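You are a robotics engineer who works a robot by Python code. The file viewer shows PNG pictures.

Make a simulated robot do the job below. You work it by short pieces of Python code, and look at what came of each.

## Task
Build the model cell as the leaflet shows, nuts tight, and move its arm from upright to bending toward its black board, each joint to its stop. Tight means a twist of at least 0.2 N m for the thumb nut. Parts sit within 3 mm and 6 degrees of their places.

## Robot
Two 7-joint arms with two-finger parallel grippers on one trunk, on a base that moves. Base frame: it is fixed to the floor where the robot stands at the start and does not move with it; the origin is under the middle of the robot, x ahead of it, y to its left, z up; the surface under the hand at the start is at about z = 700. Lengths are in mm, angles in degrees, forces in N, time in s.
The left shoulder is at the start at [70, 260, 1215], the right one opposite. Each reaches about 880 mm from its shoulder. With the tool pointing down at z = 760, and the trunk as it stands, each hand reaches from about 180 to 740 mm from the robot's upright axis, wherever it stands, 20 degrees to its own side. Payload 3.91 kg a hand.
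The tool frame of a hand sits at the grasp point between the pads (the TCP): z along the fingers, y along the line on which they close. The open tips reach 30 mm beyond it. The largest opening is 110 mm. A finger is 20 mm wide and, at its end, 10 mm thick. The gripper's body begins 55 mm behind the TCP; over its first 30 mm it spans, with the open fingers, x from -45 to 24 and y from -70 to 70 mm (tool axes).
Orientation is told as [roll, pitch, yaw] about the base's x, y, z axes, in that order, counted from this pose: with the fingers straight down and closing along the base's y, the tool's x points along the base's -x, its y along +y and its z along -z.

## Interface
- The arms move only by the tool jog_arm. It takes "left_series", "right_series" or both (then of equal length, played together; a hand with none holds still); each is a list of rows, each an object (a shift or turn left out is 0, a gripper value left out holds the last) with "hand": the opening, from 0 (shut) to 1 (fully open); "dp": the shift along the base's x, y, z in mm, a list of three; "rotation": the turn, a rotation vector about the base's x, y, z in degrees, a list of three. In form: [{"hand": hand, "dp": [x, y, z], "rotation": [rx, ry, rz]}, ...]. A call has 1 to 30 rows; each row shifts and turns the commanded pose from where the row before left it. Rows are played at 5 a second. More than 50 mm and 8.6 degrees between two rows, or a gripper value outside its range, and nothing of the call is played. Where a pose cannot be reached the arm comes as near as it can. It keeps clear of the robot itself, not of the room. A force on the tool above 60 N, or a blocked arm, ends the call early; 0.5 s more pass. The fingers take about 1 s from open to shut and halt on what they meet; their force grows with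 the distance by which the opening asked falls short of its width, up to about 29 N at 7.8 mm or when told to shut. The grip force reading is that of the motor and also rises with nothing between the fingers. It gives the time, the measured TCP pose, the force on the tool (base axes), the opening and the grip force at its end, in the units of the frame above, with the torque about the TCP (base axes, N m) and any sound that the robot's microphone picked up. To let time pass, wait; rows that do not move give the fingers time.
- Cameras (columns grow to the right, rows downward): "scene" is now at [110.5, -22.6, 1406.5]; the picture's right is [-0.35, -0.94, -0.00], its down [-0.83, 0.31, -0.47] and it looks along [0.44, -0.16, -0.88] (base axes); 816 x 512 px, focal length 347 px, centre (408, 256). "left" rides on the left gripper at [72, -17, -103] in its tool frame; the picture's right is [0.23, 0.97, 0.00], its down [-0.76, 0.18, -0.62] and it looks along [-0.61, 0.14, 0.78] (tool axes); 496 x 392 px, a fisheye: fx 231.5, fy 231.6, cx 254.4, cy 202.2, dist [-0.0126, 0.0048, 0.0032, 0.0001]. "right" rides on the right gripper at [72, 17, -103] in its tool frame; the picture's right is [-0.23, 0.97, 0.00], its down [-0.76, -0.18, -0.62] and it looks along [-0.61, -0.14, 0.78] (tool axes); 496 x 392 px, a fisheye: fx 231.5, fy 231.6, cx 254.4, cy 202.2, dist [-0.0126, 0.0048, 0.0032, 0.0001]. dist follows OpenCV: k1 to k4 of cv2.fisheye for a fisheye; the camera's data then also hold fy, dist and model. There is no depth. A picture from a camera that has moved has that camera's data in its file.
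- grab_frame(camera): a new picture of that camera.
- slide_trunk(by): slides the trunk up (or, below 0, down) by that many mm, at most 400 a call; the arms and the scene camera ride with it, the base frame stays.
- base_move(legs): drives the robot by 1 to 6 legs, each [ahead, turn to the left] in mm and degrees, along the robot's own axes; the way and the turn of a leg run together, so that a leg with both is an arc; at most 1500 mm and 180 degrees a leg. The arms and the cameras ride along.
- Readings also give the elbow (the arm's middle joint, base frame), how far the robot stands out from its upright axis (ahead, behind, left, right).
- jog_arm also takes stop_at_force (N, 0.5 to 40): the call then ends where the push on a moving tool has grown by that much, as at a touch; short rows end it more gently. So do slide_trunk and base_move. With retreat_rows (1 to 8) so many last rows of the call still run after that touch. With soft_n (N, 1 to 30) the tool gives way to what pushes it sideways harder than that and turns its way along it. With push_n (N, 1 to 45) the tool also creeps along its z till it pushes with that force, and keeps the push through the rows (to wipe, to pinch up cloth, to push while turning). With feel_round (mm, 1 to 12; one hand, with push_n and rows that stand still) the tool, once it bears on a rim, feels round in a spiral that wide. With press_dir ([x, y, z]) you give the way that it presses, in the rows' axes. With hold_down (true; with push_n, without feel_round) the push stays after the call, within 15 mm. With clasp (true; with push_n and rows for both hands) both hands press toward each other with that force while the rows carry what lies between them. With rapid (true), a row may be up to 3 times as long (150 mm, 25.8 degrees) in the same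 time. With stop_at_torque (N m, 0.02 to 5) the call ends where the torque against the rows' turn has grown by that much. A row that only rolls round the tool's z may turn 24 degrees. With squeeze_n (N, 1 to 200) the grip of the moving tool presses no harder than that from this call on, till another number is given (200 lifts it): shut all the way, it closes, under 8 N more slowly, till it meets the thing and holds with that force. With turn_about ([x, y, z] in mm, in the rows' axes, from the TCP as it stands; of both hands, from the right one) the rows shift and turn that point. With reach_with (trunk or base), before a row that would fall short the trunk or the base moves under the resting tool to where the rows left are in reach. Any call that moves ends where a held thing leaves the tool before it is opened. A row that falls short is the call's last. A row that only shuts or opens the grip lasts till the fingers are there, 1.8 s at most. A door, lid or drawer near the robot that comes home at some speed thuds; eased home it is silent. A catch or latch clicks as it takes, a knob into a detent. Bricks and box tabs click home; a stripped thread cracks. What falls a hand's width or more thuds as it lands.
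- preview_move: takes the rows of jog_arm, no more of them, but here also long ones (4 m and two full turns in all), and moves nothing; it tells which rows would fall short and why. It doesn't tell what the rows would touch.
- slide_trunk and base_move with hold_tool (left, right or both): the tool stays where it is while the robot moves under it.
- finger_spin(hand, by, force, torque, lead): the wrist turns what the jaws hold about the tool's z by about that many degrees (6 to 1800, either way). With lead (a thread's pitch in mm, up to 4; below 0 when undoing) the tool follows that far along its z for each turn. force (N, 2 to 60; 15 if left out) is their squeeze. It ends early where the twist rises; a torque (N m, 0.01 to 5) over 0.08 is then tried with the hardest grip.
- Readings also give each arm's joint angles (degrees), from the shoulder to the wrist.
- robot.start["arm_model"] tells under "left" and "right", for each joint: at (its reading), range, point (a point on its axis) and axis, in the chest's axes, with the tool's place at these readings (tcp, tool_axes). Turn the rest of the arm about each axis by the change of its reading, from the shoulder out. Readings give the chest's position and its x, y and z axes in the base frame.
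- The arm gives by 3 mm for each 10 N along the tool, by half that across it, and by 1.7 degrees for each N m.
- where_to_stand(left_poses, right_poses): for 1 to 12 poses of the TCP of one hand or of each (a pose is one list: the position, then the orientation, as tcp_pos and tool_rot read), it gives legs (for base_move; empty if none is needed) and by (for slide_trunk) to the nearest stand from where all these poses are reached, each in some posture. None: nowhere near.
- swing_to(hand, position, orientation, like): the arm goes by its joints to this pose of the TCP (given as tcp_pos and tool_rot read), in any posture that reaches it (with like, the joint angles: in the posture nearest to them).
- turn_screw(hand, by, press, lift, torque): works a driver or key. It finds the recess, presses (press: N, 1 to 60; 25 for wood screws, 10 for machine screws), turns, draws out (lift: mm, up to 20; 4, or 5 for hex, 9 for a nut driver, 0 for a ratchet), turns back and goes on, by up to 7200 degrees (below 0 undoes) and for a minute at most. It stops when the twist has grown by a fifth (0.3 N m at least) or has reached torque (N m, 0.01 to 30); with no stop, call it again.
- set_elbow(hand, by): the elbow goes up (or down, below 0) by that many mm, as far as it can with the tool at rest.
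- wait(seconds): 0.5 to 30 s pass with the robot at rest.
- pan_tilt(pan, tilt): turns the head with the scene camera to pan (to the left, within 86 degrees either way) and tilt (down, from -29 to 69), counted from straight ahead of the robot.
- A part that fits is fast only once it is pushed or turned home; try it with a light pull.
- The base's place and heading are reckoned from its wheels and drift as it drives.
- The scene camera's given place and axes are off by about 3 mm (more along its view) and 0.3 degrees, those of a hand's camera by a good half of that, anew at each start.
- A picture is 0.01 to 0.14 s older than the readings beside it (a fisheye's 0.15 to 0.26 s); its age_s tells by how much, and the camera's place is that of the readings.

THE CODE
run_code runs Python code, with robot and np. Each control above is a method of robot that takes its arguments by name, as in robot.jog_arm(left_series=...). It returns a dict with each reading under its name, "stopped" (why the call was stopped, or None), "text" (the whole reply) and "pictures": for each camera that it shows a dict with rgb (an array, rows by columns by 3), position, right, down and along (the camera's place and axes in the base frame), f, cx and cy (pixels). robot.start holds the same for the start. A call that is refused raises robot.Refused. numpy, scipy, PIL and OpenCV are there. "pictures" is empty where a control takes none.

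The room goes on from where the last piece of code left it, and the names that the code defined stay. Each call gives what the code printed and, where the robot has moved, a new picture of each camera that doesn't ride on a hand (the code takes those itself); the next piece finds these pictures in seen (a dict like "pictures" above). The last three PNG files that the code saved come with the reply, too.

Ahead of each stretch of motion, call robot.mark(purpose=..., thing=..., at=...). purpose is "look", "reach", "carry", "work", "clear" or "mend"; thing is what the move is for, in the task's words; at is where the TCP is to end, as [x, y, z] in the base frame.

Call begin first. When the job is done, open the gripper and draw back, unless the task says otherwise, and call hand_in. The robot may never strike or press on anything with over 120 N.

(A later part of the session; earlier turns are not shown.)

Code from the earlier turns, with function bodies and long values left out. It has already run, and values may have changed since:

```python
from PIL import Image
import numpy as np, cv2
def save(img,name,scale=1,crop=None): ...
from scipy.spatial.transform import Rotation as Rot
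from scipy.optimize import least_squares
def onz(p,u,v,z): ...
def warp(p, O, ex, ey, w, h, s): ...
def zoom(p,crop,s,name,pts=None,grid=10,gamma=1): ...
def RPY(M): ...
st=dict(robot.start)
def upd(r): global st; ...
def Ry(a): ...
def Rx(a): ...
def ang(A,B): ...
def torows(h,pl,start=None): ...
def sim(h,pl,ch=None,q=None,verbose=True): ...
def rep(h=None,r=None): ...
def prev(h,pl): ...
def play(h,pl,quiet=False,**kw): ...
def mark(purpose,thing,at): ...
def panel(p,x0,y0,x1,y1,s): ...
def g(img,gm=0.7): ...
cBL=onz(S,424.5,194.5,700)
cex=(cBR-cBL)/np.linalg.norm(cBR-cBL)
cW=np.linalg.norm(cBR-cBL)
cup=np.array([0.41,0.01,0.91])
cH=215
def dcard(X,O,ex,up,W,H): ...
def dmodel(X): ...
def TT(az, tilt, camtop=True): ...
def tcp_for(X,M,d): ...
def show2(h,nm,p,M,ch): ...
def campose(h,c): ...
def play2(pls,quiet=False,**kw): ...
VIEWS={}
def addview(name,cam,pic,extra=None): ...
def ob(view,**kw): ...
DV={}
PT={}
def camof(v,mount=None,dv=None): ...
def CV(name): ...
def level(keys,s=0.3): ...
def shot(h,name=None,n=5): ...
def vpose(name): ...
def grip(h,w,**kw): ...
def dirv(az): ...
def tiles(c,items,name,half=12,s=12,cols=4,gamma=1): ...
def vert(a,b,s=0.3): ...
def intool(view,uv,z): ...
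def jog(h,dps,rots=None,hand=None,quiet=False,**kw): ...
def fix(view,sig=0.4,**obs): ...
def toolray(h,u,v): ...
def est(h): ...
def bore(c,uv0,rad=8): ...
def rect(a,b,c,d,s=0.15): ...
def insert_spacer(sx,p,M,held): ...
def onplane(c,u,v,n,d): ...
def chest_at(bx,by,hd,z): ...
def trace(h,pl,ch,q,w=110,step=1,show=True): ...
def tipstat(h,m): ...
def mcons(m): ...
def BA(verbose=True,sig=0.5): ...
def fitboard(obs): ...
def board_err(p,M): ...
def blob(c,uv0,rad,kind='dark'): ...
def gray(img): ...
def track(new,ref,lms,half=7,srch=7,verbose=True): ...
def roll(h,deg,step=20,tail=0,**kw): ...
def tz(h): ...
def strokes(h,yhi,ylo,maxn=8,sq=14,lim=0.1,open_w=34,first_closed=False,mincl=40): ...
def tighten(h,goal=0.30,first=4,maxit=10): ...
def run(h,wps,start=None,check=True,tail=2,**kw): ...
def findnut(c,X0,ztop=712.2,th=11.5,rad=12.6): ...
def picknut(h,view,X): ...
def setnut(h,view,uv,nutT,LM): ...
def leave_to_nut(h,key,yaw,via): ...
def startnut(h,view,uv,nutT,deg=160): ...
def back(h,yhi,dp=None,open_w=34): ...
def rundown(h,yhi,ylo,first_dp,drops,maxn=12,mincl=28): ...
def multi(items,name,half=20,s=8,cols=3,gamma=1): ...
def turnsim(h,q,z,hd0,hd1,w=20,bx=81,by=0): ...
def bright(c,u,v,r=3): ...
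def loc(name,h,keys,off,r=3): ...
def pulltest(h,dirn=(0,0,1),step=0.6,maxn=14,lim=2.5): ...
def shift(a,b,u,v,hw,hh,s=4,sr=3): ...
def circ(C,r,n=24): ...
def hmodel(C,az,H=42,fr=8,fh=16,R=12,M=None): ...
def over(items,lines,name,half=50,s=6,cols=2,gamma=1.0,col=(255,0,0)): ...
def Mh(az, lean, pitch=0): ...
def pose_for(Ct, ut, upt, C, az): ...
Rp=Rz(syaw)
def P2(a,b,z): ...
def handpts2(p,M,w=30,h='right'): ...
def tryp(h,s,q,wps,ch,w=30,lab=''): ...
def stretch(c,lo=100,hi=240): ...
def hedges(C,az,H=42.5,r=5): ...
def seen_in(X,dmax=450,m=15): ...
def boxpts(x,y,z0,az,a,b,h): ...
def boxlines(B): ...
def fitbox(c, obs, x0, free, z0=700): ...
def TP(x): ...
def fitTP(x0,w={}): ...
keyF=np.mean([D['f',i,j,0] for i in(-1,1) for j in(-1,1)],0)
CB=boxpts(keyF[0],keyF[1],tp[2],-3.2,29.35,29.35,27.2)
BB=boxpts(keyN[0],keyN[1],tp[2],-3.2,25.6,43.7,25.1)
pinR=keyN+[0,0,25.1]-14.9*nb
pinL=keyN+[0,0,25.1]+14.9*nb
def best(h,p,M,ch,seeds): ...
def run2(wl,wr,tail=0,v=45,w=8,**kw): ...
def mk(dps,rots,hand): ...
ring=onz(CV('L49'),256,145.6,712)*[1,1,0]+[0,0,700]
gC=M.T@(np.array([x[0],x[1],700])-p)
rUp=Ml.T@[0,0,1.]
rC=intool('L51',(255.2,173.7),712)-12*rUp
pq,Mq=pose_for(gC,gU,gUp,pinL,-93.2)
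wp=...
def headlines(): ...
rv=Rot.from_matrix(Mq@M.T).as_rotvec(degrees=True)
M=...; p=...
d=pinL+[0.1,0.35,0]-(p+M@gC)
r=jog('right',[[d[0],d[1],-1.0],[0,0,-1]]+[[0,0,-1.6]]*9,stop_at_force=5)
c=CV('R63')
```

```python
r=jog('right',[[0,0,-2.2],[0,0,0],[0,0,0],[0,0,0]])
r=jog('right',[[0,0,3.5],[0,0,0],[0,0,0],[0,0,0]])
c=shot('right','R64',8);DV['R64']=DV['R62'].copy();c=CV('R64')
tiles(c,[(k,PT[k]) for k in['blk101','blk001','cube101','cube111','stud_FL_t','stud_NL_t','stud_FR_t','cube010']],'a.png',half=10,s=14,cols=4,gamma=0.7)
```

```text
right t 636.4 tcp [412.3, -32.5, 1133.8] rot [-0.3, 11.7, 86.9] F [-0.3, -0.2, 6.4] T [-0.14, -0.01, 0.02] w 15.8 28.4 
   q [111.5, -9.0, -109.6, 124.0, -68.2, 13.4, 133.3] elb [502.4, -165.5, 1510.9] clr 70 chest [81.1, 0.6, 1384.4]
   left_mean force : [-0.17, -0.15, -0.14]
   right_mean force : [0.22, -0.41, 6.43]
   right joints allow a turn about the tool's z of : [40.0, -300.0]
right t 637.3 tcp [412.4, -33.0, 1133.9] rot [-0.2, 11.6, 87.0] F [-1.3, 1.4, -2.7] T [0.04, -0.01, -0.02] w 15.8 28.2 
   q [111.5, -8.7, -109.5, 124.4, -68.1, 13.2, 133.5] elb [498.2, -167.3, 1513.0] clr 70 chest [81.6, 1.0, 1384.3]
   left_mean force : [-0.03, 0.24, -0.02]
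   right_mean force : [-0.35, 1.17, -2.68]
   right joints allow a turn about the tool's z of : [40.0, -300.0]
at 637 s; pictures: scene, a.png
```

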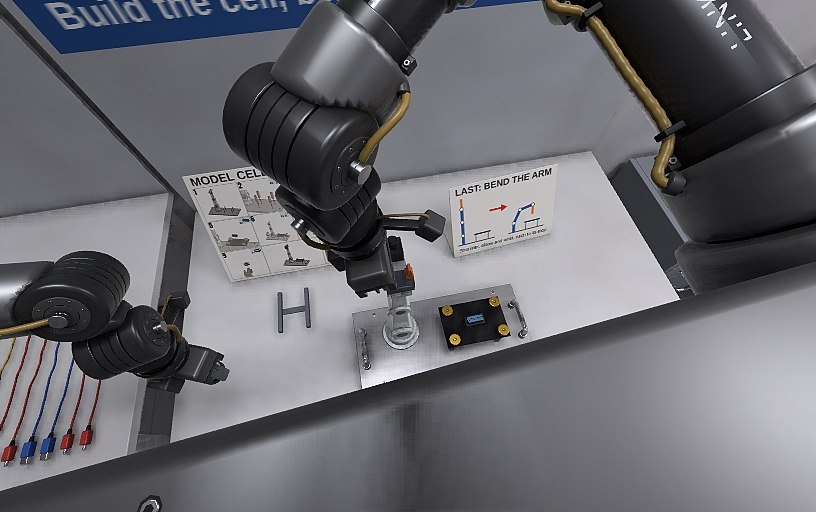

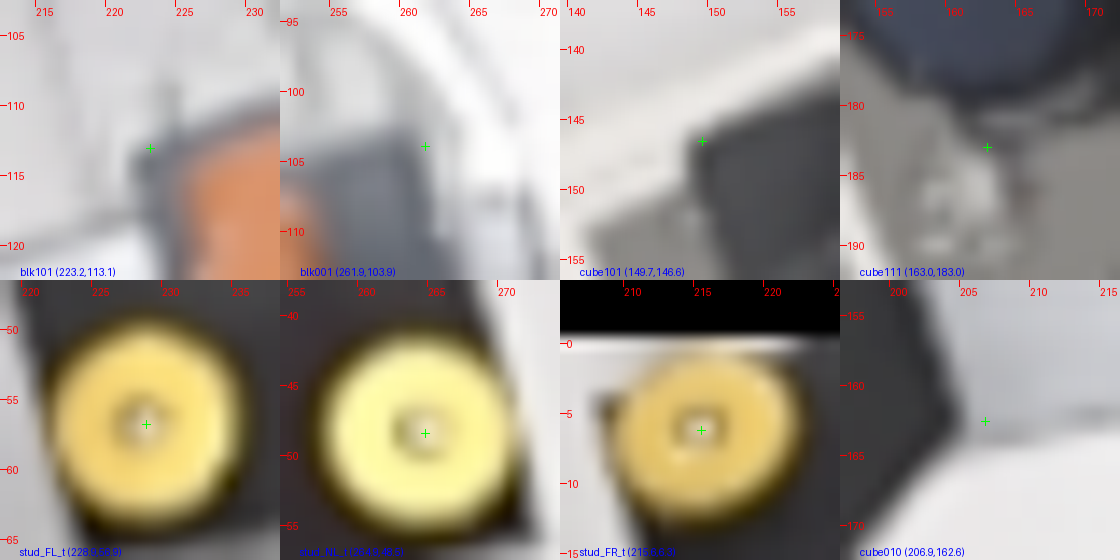

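```python
im=warp(CV('R53'),cBL+cup*cH,cex,-cup,cW,cH,4)
im2=warp(CV('S41'),cBL+cup*cH,cex,-cup,cW,cH,4)
best_=[]
Cn=cBL+cex*cW/2+cup*cH/2
seen_in(Cn,420,40)
Image.fromarray(im).save('a.png')
for z in (790,920,1040):
    print('z',z);seen_in([438.7,-54.5,z],400,20)
```

```text
L24 [289. 340.] 416.0 [ 296. -241.  916.] True
L27 [129. 319.] 400.0 [ 291. -302.  914.] False
R23 [ 90. 294.] 391.0 [ 364. -177.  920.] True
R24 [ 89. 299.] 388.0 [ 368. -175.  913.] False
R26s [142. 309.] 336.0 [ 362. -299.  914.] False
R30 [44. 44.] 292.0 [ 469. -505.  994.] False
R31 [ 77. 331.] 341.0 [ 632. -719.  921.] False
R57 [328. 310.] 353.0 [ 782. -139.  998.] False
z 790
L [239.  36.] 364.0 [ 452.  -29. 1153.] True
R4 [149.  91.] 237.0 [ 444. -186.  987.] True
R5 [147. 111.] 222.0 [ 461. -172.  977.] True
R6 [144. 111.] 218.0 [ 462. -172.  972.] False
R7 [ 55. 248.] 195.0 [ 598. -114.  887.] True
R8 [ 55. 248.] 195.0 [ 598. -114.  886.] True
R10 [ 79. 337.] 194.0 [608. -37. 882.] True
R11 [ 79. 338.] 193.0 [608. -37. 881.] True
R17 [331. 117.] 266.0 [ 226. -201.  855.] True
R18 [332. 124.] 263.0 [ 227. -200.  846.] True
R19 [334. 134.] 261.0 [ 226. -200.  834.] False
R20 [344. 187.] 259.0 [ 225. -200.  772.] False
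L7 [201. 275.] 266.0 [ 417. -279.  931.] True
L8 [195. 292.] 279.0 [ 412. -300.  919.] True
L9 [195. 293.] 280.0 [ 414. -302.  918.] True
L10 [198. 295.] 280.0 [ 417. -302.  918.] True
L11 [200. 295.] 278.0 [ 417. -301.  918.] True
L12 [197. 303.] 274.0 [ 415. -302.  905.] True
L13 [196. 308.] 271.0 [ 416. -299.  903.] True
L14 [210. 270.] 293.0 [ 427. -298.  953.] True
L18 [171. 295.] 328.0 [ 374. -344.  931.] True
L19 [173. 302.] 338.0 [ 376. -357.  927.] True
L20 [173. 305.] 341.0 [ 377. -361.  925.] True
L21 [173. 305.] 340.0 [ 377. -361.  925.] True
L22 [173. 304.] 339.0 [ 376. -360.  925.] True
L23 [173. 305.] 338.0 [ 376. -359.  923.] True
L25 [ 49. 227.] 299.0 [ 426. -326.  914.] True
L26 [109. 282.] 318.0 [ 409. -345.  914.] False
L27 [414. 273.] 314.0 [ 291. -302.  914.] False
R21 [185. 339.] 317.0 [ 716. -180.  876.] False
R21g [179. 368.] 307.0 [ 715. -181.  834.] False
R22 [104. 166.] 194.0 [ 495. -180.  927.] True
R22a [112. 185.] 196.0 [ 512. -179.  923.] True
R23 [403. 182.] 194.0 [ 364. -177.  920.] True
R24 [409. 184.] 186.0 [ 368. -175.  913.] False
R26 [ 35. 190.] 284.0 [ 488. -298.  927.] True
R26s [468. 215.] 285.0 [ 362. -299.  914.] False
R28 [74. 88.] 184.0 [ 424. -178.  926.] True
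R28s [316. 276.] 234.0 [ 305. -203.  912.] True
R29 [ 89. 201.] 198.0 [ 427. -213.  907.] True
L32 [204. 270.] 299.0 [ 413. -303.  955.] True
L33 [198. 289.] 284.0 [ 415. -303.  926.] True
L34 [199. 291.] 281.0 [ 417. -302.  923.] True
L35 [199. 291.] 281.0 [ 417. -302.  923.] True
L36 [199. 290.] 282.0 [ 417. -302.  924.] True
L37 [200. 291.] 281.0 [ 416. -301.  923.] True
L38 [201. 290.] 283.0 [ 416. -302.  924.] True
L39 [201. 291.] 282.0 [ 416. -302.  923.] True
L40 [201. 292.] 282.0 [ 416. -303.  922.] True
L44 [280. 279.] 333.0 [ 671. -146. 1010.] False
L45 [379. 162.] 195.0 [452.  90. 920.] True
L46 [400. 169.] 178.0 [453.  88. 896.] True
L47 [409. 177.] 172.0 [455.  88. 885.] True
z 920
L [231.  30.] 235.0 [ 452.  -29. 1153.] True
R4 [33. 56.] 148.0 [ 444. -186.  987.] True
R17 [352. 232.] 266.0 [ 226. -201.  855.] True
R18 [352. 239.] 268.0 [ 227. -200.  846.] True
R19 [353. 249.] 272.0 [ 226. -200.  834.] False
R20 [355. 293.] 298.0 [ 225. -200.  772.] False
L27 [451. 370.] 289.0 [ 291. -302.  914.] False
R22a [ 23. 338.] 145.0 [ 512. -179.  923.] True
L44 [322. 355.] 265.0 [ 671. -146. 1010.] False
R39 [253. 111.] 343.0 [ 529.  -84. 1250.] True
R40 [258. 120.] 322.0 [ 537.  -78. 1226.] True
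R41 [259. 122.] 317.0 [ 539.  -77. 1220.] True
R42 [259. 123.] 308.0 [ 538.  -77. 1210.] True
R43 [256. 124.] 308.0 [ 538.  -79. 1211.] False
R46 [243.  61.] 321.0 [ 498.  -77. 1235.] True
R47 [245.  64.] 300.0 [ 498.  -75. 1214.] True
R48 [246.  67.] 288.0 [ 498.  -75. 1201.] True
R49 [244.  68.] 289.0 [ 498.  -78. 1202.] False
R53 [252. 163.] 364.0 [ 392. -101. 1278.] True
R54 [248. 158.] 350.0 [ 391.  -90. 1265.] True
R55 [248. 159.] 339.0 [ 392.  -90. 1253.] True
R56 [248. 159.] 340.0 [ 390.  -90. 1255.] False
R61 [238. 110.] 360.0 [ 394.  -68. 1277.] True
R62 [239. 118.] 340.0 [ 391.  -81. 1255.] True
R63 [239. 120.] 331.0 [ 392.  -81. 1246.] True
R64 [239. 119.] 331.0 [ 392.  -81. 1247.] True
z 1040
R17 [358. 321.] 318.0 [ 226. -201.  855.] True
R18 [357. 326.] 322.0 [ 227. -200.  846.] True
R19 [357. 332.] 330.0 [ 226. -200.  834.] False
R20 [356. 360.] 373.0 [ 225. -200.  772.] False
R39 [252. 144.] 231.0 [ 529.  -84. 1250.] True
R40 [260. 161.] 212.0 [ 537.  -78. 1226.] True
R41 [261. 165.] 207.0 [ 539.  -77. 1220.] True
R42 [261. 170.] 198.0 [ 538.  -77. 1210.] True
R43 [258. 171.] 199.0 [ 538.  -79. 1211.] False
R46 [242.  88.] 205.0 [ 498.  -77. 1235.] True
R47 [245.  96.] 185.0 [ 498.  -75. 1214.] True
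R48 [245. 102.] 173.0 [ 498.  -75. 1201.] True
R49 [241. 103.] 174.0 [ 498.  -78. 1202.] False
R53 [242. 181.] 247.0 [ 392. -101. 1278.] True
R54 [236. 174.] 233.0 [ 391.  -90. 1265.] True
R55 [235. 176.] 221.0 [ 392.  -90. 1253.] True
R56 [234. 176.] 223.0 [ 390.  -90. 1255.] False
R61 [225. 119.] 242.0 [ 394.  -68. 1277.] True
R62 [225. 133.] 222.0 [ 391.  -81. 1255.] True
R63 [224. 135.] 213.0 [ 392.  -81. 1246.] True
R64 [224. 134.] 214.0 [ 392.  -81. 1247.] True
at 637 s; pictures: a.png
```

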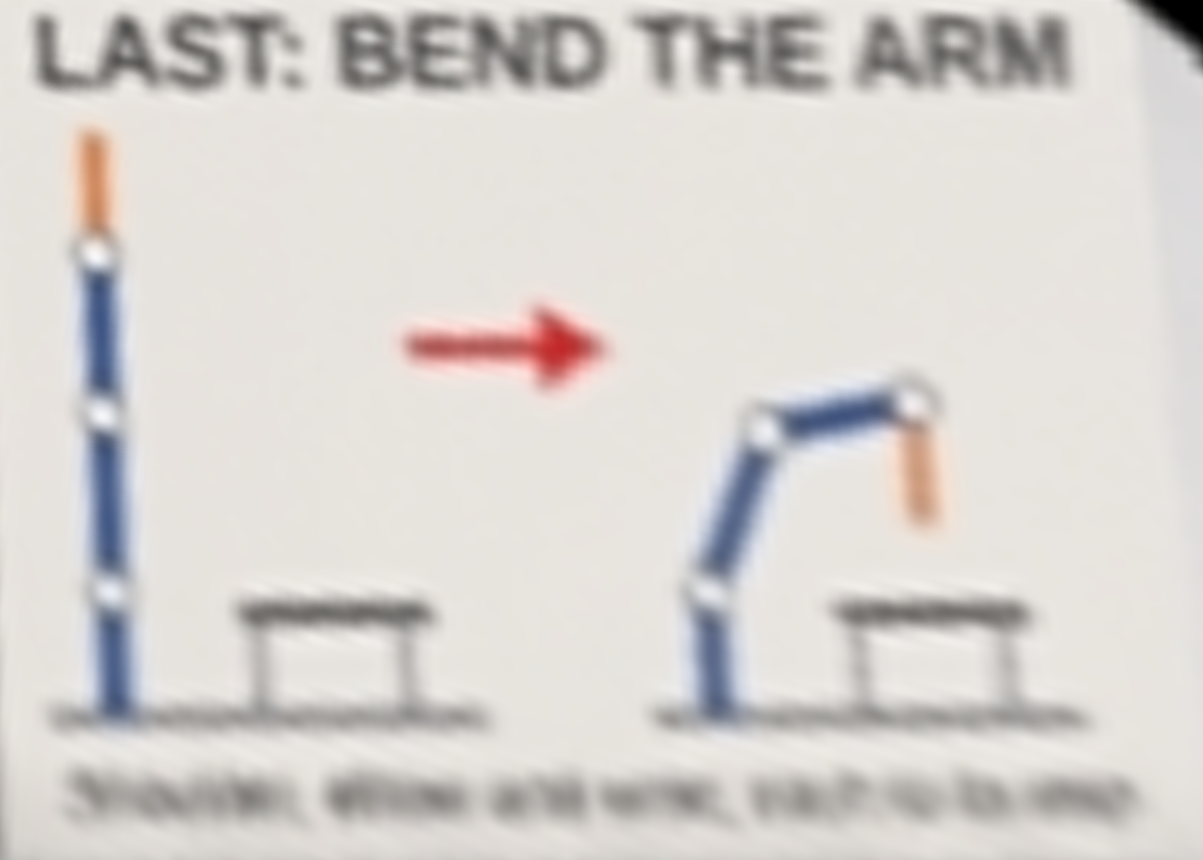

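```python
a=zoom(CV('R17'),(290,40,400,260),5,None);b=zoom(CV('R57'),(0,150,130,330),6,None)
W=a.size[0]+b.size[0];im=Image.new('RGB',(W,1100));im.paste(a,(0,0));im.paste(b,(a.size[0],0));im.save('a.png')
zoom(CV('R4'),(0,0,200,150),6,'b.png')
c=shot('left','L52',6);save(c['rgb'],'c.png',2)
```

```text
at 637 s; pictures: a.png, b.png, c.png
```

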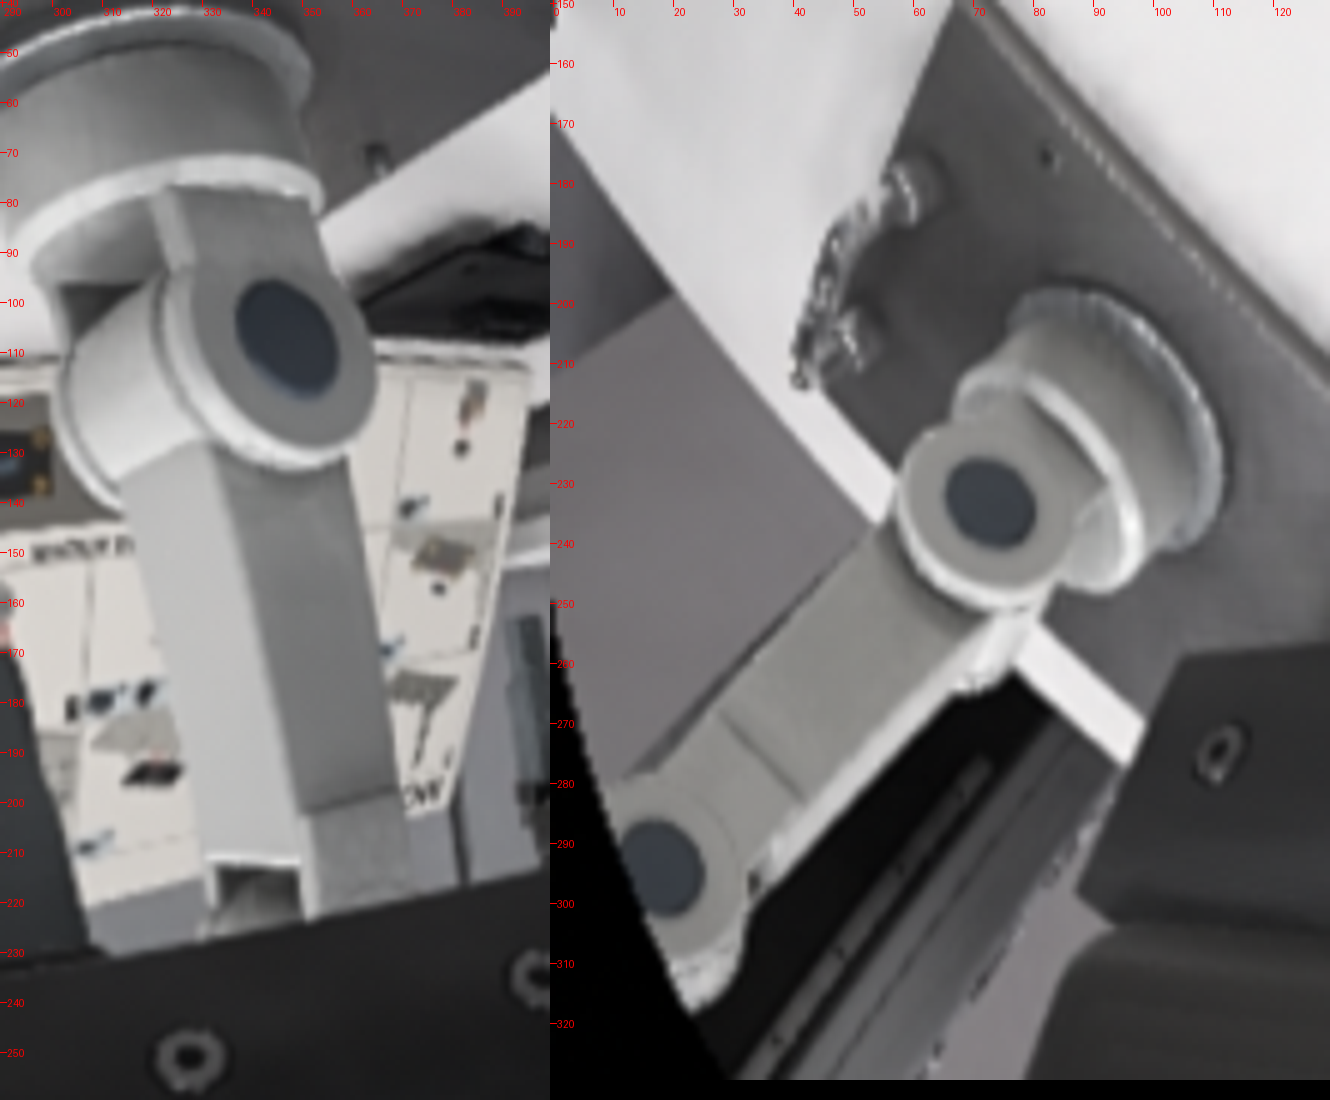

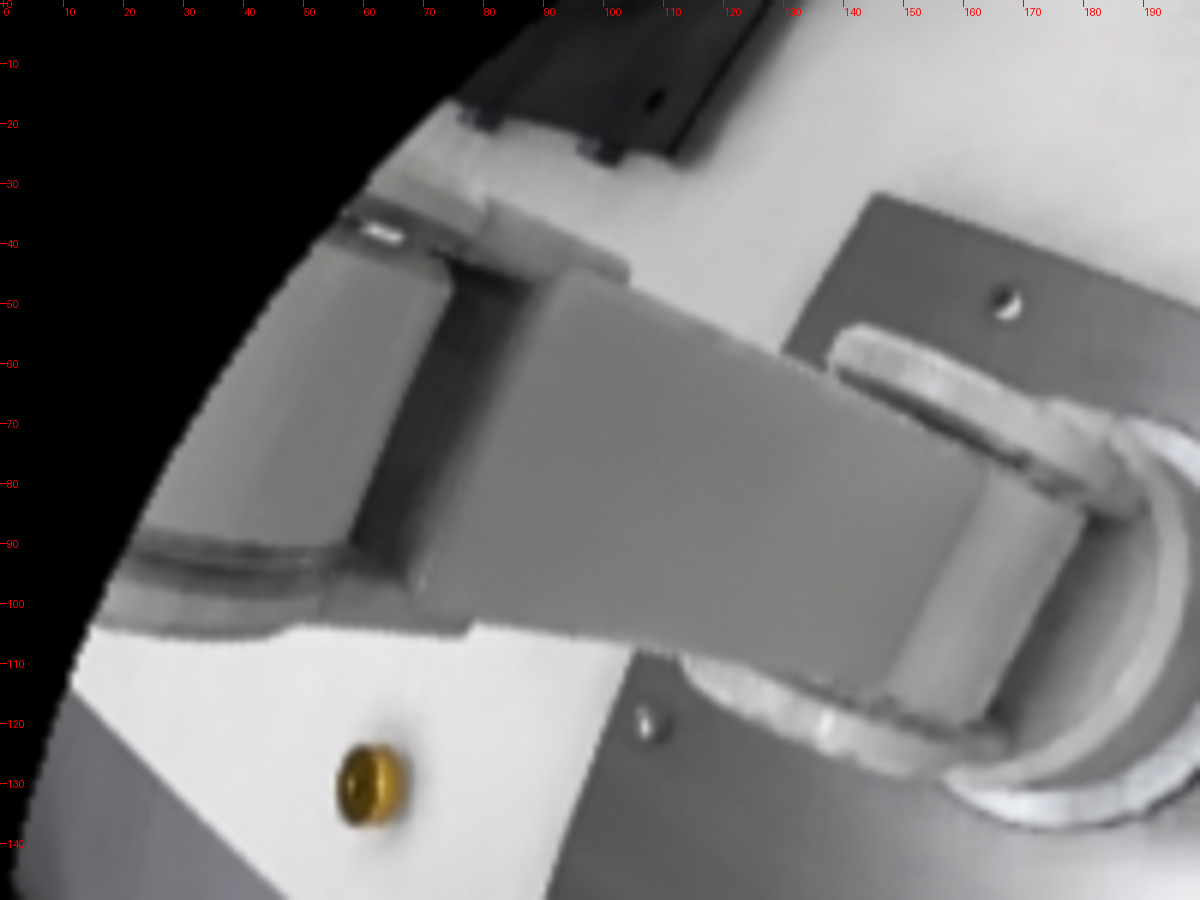

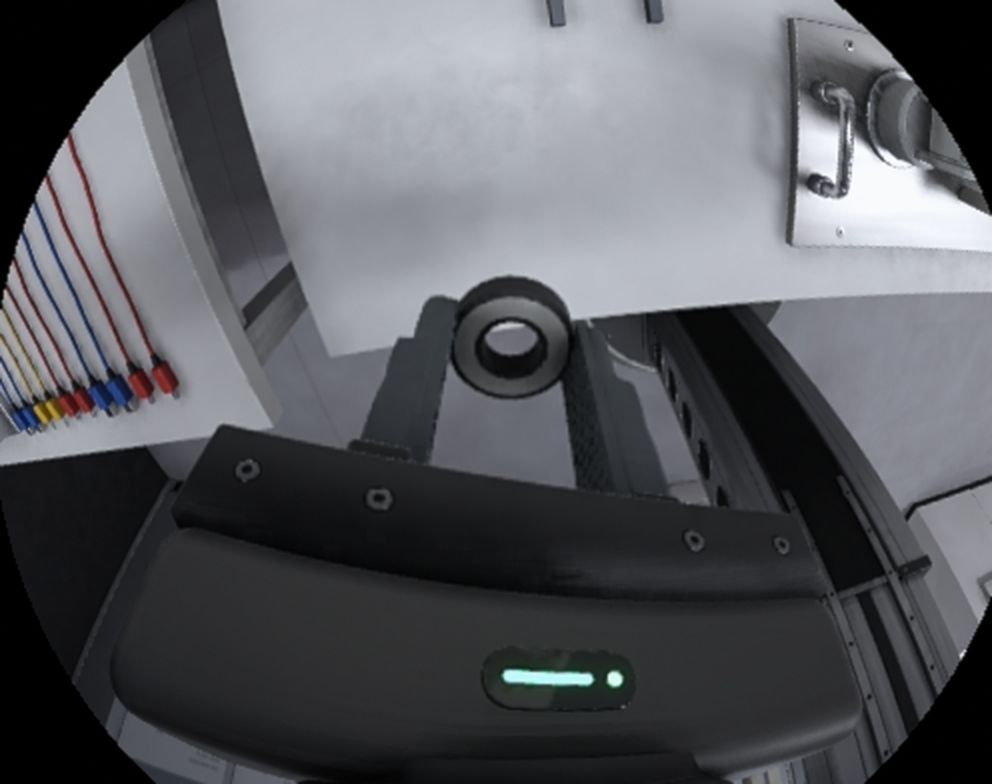

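```python
mark('clear','orange finger',[440,-400,1130])
r=jog('right',[[0,-0.2,-0.9],[0,0,0],[0,0,0]],hand=[None,23,28],quiet=True)
c=shot('right','R65',6)
p,M=est('right')
r=run('right',[(p+[0,6,45],None,30,25),([440,-130,1205],Mh(-62,0,6),50),([445,-400,1130],Mh(30,0,5),100)],v=45,w=8,tail=0)
assert r is not None and not r['stopped']
lens=keyF+[0,0,45];HEADTOP=1130
pq,Mq=pose_for(rC,[1,0,0],rUp,keyF+[0,0,27.2],-28);print(pq,RPY(Mq))
mark('carry','ring light',pq)
r=run('left',[([430,140,1150],Mq,None),(pq+[-3,45,58],Mq,None),(pq+[-4,5,44],Mq,None,20)],v=45)
c=shot('left','L53',8)
def headlines(): return boxlines(BB)[1:2]+boxlines(CB)[1:2]+[circ(keyF+[0,0,45],8.5)]+boxlines(boxpts(*pinR,-3.2,15.4,11.7,12))[1:2]+boxlines(boxpts(*pinL,-3.2,15.4,11.7,12))[1:2]
over([('L53',(260,160))],headlines(),'b.png',half=66,s=8,cols=1,gamma=0.6)
save(c['rgb'],'a.png',2)
zoom(CV('R65'),(150,90,300,210),7,'c.png',gamma=0.7)
```

```text
sim 20 rows; arm clr 78 hand clr 0 err 18.9 [ 133.   65. -145.  137.  -64.   -2.  -56.] [ 305. -593. 1483.]
NOT RUN: right hand would fall short: row 11, 12, 13, 14, 15, 16, 17, 19 (row 11: joint 3, 4 at its end (1 is at the shoulder); short by 23.0 mm and 8.0 degrees; another posture of the arm reaches the last pose; with reach_with the robot looks for a place from which the rows are in reach)
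Traceback (most recent call last):
  File "code199", line 7, in <module>
    assert r is not None and not r['stopped']
           ^^^^^^^^^^^^^^^^^^^^^^^^^^^^^^^^^^
AssertionError
at 638 s; pictures: scene
```

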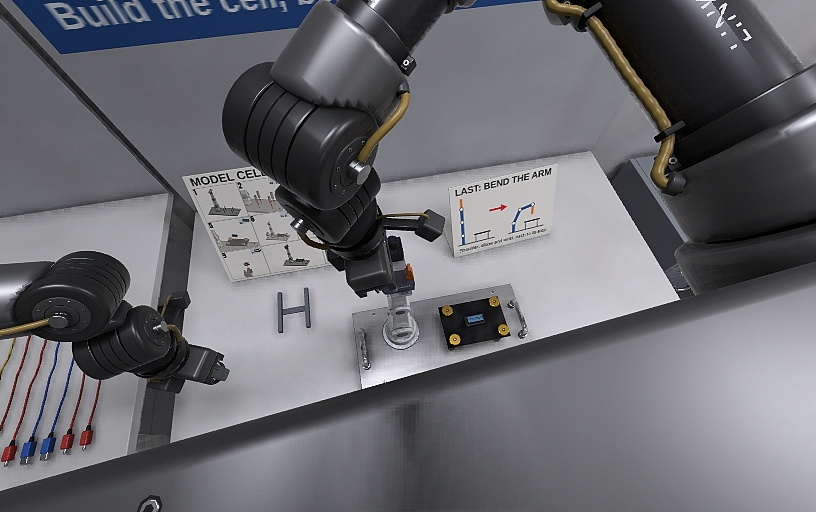

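```python
mark('clear','orange finger',[500,-430,1070])
p,M=est('right')
r=run('right',[(p+[0,6,45],None,30,25),([510,-120,1195],Mh(-62,0,4),50),([535,-280,1130],Mh(-10,0,0),80),([500,-430,1070],Mh(40,0,0),100)],v=45,w=8,tail=0)
assert r is not None and not r['stopped']
lens=keyF+[0,0,45];HEADTOP=1130
pq,Mq=pose_for(rC,[1,0,0],rUp,keyF+[0,0,27.2],-28);print(pq,RPY(Mq))
mark('carry','ring light',pq)
r=run('left',[([430,140,1150],Mq,None),(pq+[-3,45,58],Mq,None),(pq+[-4,5,44],Mq,None,20)],v=45)
c=shot('left','L53',8)
def headlines(): return boxlines(BB)[1:2]+boxlines(CB)[1:2]+[circ(keyF+[0,0,45],8.5)]+boxlines(boxpts(*pinR,-3.2,15.4,11.7,12))[1:2]+boxlines(boxpts(*pinL,-3.2,15.4,11.7,12))[1:2]
over([('L53',(260,160))],headlines(),'b.png',half=66,s=8,cols=1,gamma=0.6)
save(c['rgb'],'a.png',2)
zoom(CV('R65'),(150,90,300,210),7,'c.png',gamma=0.7)
```

```text
sim 21 rows; arm clr 78 hand clr 0 err 0.0 [ 114.   61. -137.  118.  -62.   -1.  -78.] [ 354. -576. 1447.]
right t 643.1 tcp [498.9, -429.3, 1067.4] rot [0.0, 0.2, -140.2] F [-1.2, 0.8, 0.0] T [0.02, 0.01, 0.0] w 99.4 0.1 
   q [107.5, 63.7, -127.0, 117.6, -67.5, -2.7, -78.0] elb [343.7, -583.1, 1426.8] clr 304 chest [83.0, 0.3, 1385.3]
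   right joints allow a turn about the tool's z of : [250.0, -90.0]
[ 466.89  -56.15 1132.23] [ -0.08  -0.29 152.  ]
sim 14 rows; arm clr 112 hand clr 21 err 0.0 [ 110.   -9. -100.  107.  -71.   15.   -2.] [ 498.  176. 1506.]
left t 646.4 tcp [462.3, -52.9, 1174.2] rot [0.1, -0.3, 152.2] F [0.0, -0.1, -0.3] T [-0.04, 0.02, -0.01] w 37.8 28.5 
   q [111.6, -9.6, -102.4, 107.2, -68.4, 16.0, -1.2] elb [495.0, 172.8, 1513.2] clr 111 chest [82.0, -1.3, 1384.4]
   left_mean force : [-0.19, 0.45, -0.21]
   right_mean force : [0.28, 0.28, -0.18]
   left joints allow a turn about the tool's z of : [180.0, -170.0]
at 646 s; pictures: scene, b.png, a.png, c.png
```

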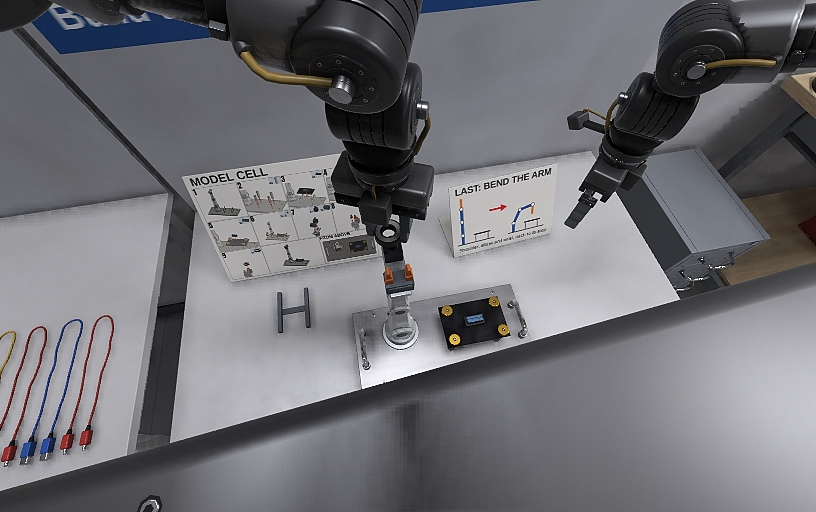

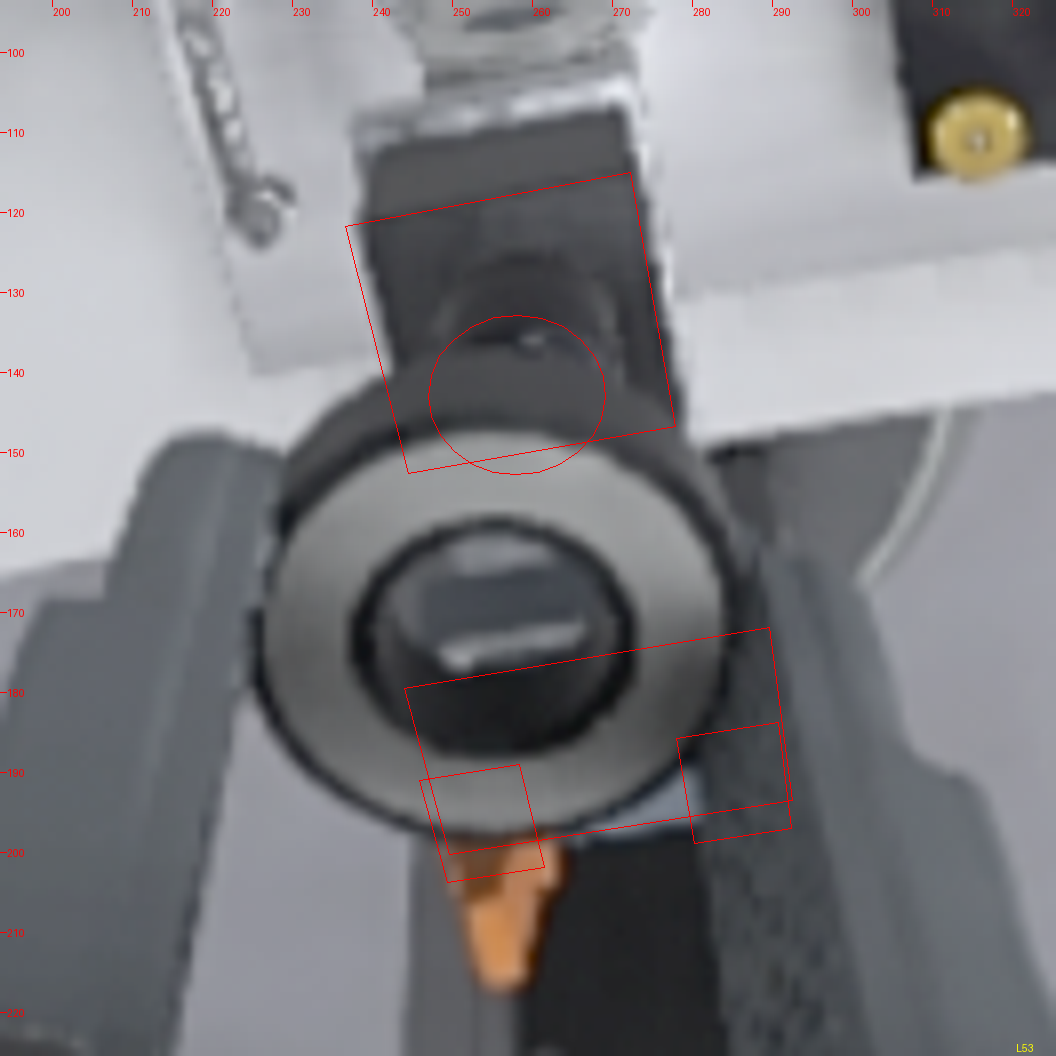

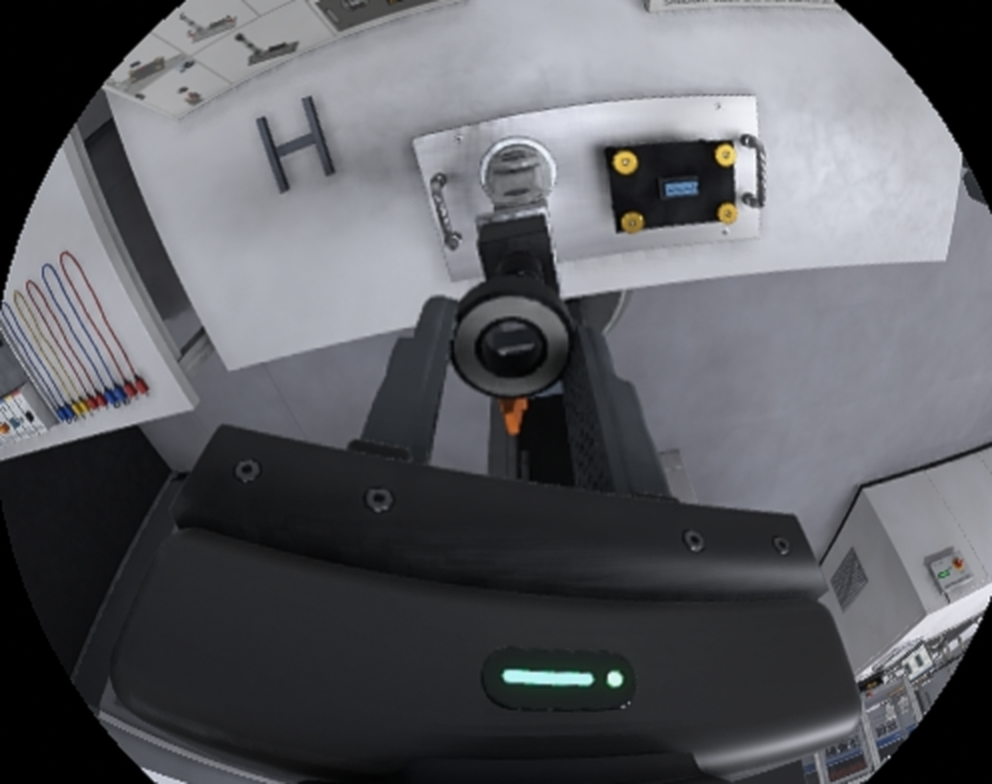

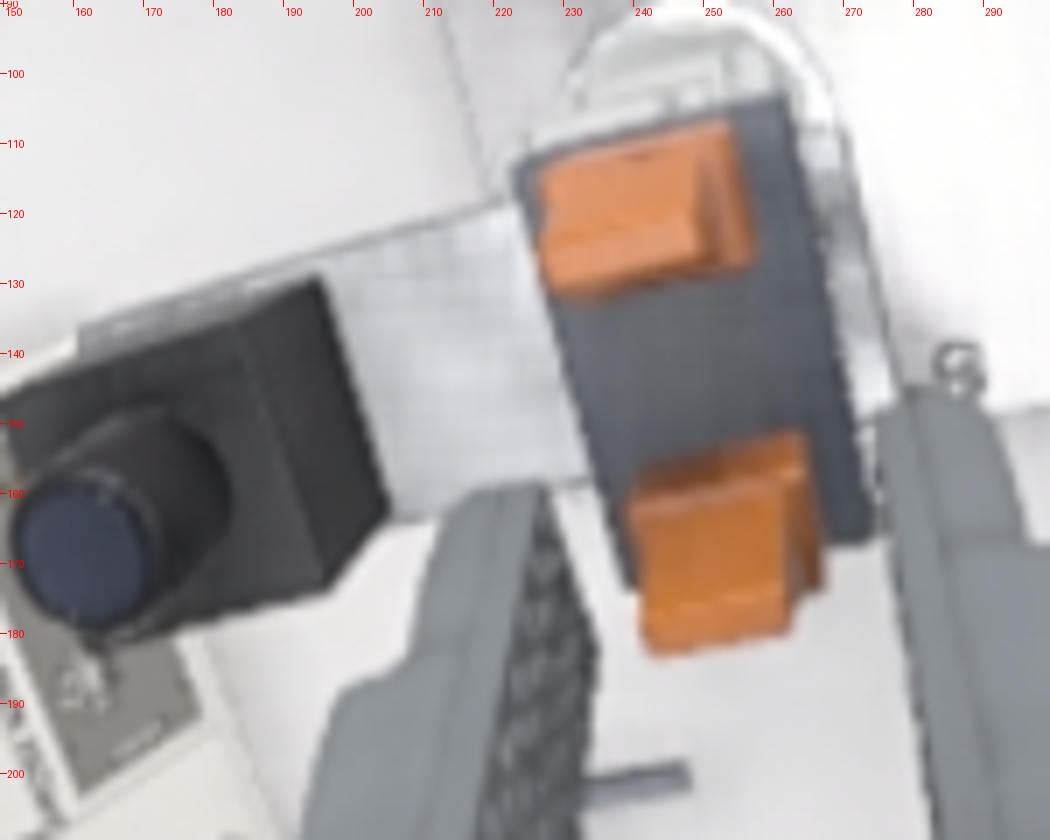

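```python
c=CV('L53')
tiles(c,[(k,PT[k]) for k in['cube110','cube100','cube111','cube101','stud_FL_t','stud_NL_t','stud_FR_t','stud_NR_t']],'a.png',half=10,s=14,cols=4,gamma=0.6)
print(shift(CV('L51'),c,255,173,24,22))
zoom(c,(218,128,292,204),13,'b.png',gamma=0.55)
```

```text
(array([0., 0.]), 0.86)
at 646 s; pictures: a.png, b.png
```

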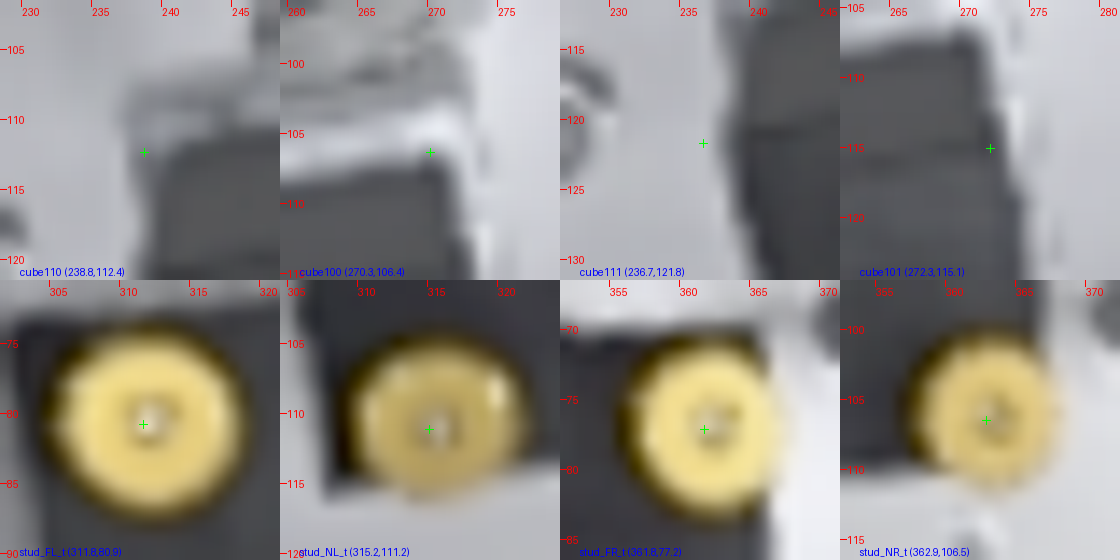

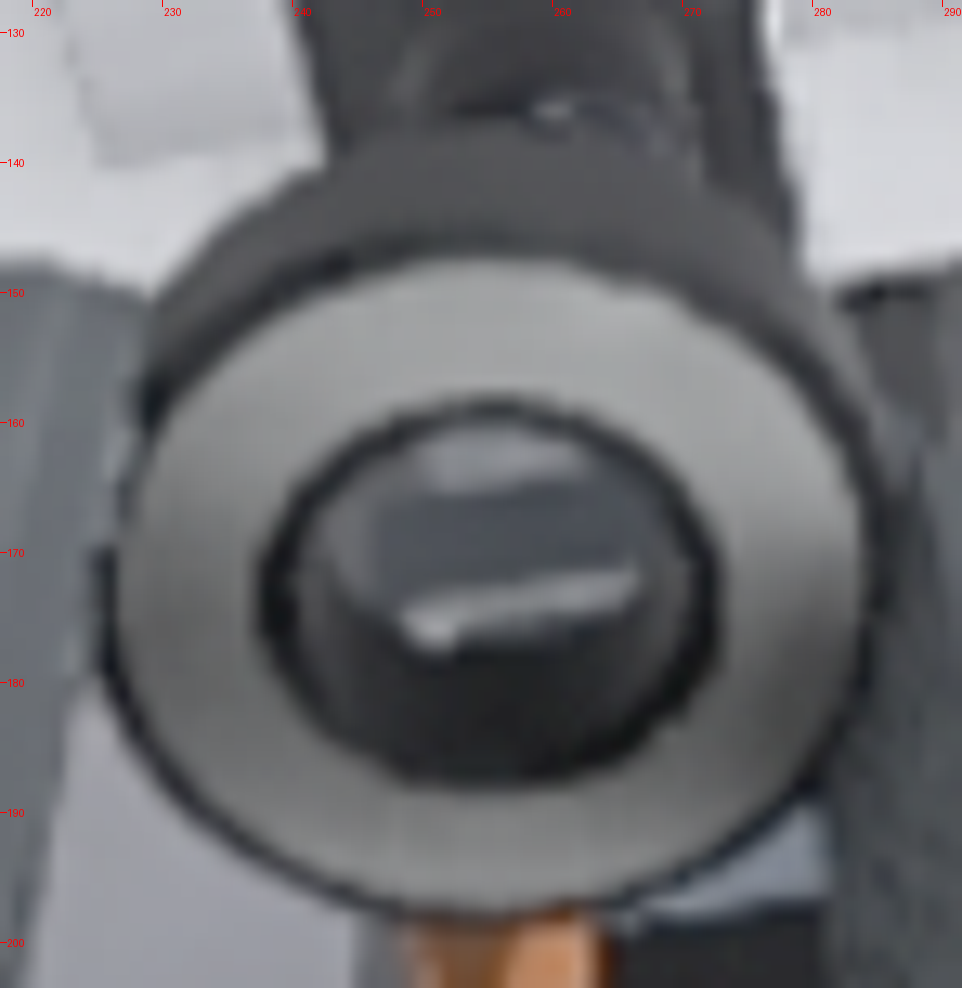

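```python
VIEWS['L53']['sig']=[3,3,1.5,.15,.15,.4]
p,M=fix('L53',cube110=(239.8,112.2),cube100=(271.4,106.5),cube111=(237.8,121.6),cube101=(273.3,114.8),stud_FL_t=(312.4,80.7),stud_NL_t=(315.7,111),stud_FR_t=(362.5,76.9),stud_NR_t=(363.5,106.3))
c=CV('L51');p1,M1=vpose('L51');print(p1)
def ringres(x):
    C=np.array([x[0],x[1],700]);out=[]
    for pts,z,r_ in (([(256,137.6),(241.5,140.8),(270,141.3),(233,146.5)],0,x[2]),([(255,199),(235,192.5),(275,192.5),(224.8,176),(285.6,172)],x[3],x[2]),([(226.7,174),(283.7,172),(255,147.4),(255,197.2)],x[3]+0.5,x[4]),([(237.2,173),(273,173),(255,158),(255,188.6)],x[3]+0.5,x[5])):
        out+=[np.linalg.norm((onz(c,*u,700+z)-C)[:2])-r_ for u in pts]
    return np.array(out)
s=least_squares(ringres,[ring[0],ring[1],20,12,18.5,11.5]);print(s.x.round(2),s.fun.round(1))
rC=M1.T@(np.array([s.x[0],s.x[1],700])-p1);print(rC)
pq,Mq=pose_for(rC,[1,0,0],rUp,keyF+[0,0,27.2],-28)
d=pq+[0,0,22]-p;rv=Rot.from_matrix(Mq@M.T).as_rotvec(degrees=True);print(p,d,rv)
mark('work','ring light',pq)
r=jog('left',[d*[.5,.5,.25],d*[.4,.4,.4],d*[.1,.1,.35],[0,0,0],[0,0,0]],rots=[rv*.6,rv*.4]+[[0,0,0]]*3)
c=shot('left','L54',8);DV['L54']=DV['L53'].copy();c=CV('L54')
tiles(c,[(k,PT[k]) for k in['cube110','cube100','cube111','cube101','stud_FL_t','stud_NL_t','stud_FR_t','stud_NR_t']],'a.png',half=10,s=14,cols=4,gamma=0.6)
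over([('L54',(256,160))],headlines(),'b.png',half=56,s=9,cols=1,gamma=0.6)
```

```text
fix L53 [ 0.06  0.9  -0.17  0.04  0.01 -0.1 ] res [ 0.   0.  -0.1 -0.2  0.   0.   0.1  0.1 -0.1 -0.   0.1  0.  -0.1  0.1 -0.   0. ]
[390.99 300.25 733.62]
[390.9  300.44  20.09  11.96  18.57  11.52] [ 0.1 -0.1 -0.   0.   0.5  0.2  0.1 -0.3 -0.4 -0.3 -0.2  0.4  0.1 -0.  -0.   0.2 -0.2]
[ 0.02 -0.09 33.62]
[ 462.87  -51.9  1174.84] [  4.07  -4.34 -20.61] [-0.19 -0.19 -0.23]
left t 647.5 tcp [466.7, -54.9, 1155.2] rot [-0.1, 0.1, 151.8] F [-0.1, 0.7, -0.2] T [0.02, -0.02, -0.02] w 37.8 29.3 
   q [109.5, -10.5, -104.3, 105.9, -67.7, 13.5, -2.5] elb [496.2, 166.8, 1498.7] clr 92 chest [82.1, -1.1, 1384.4]
   left_mean force : [-0.03, -0.11, -0.32]
   right_mean force : [0.0, -0.53, -0.29]
   left joints allow a turn about the tool's z of : [170.0, -170.0]
at 648 s; pictures: scene, a.png, b.png
```

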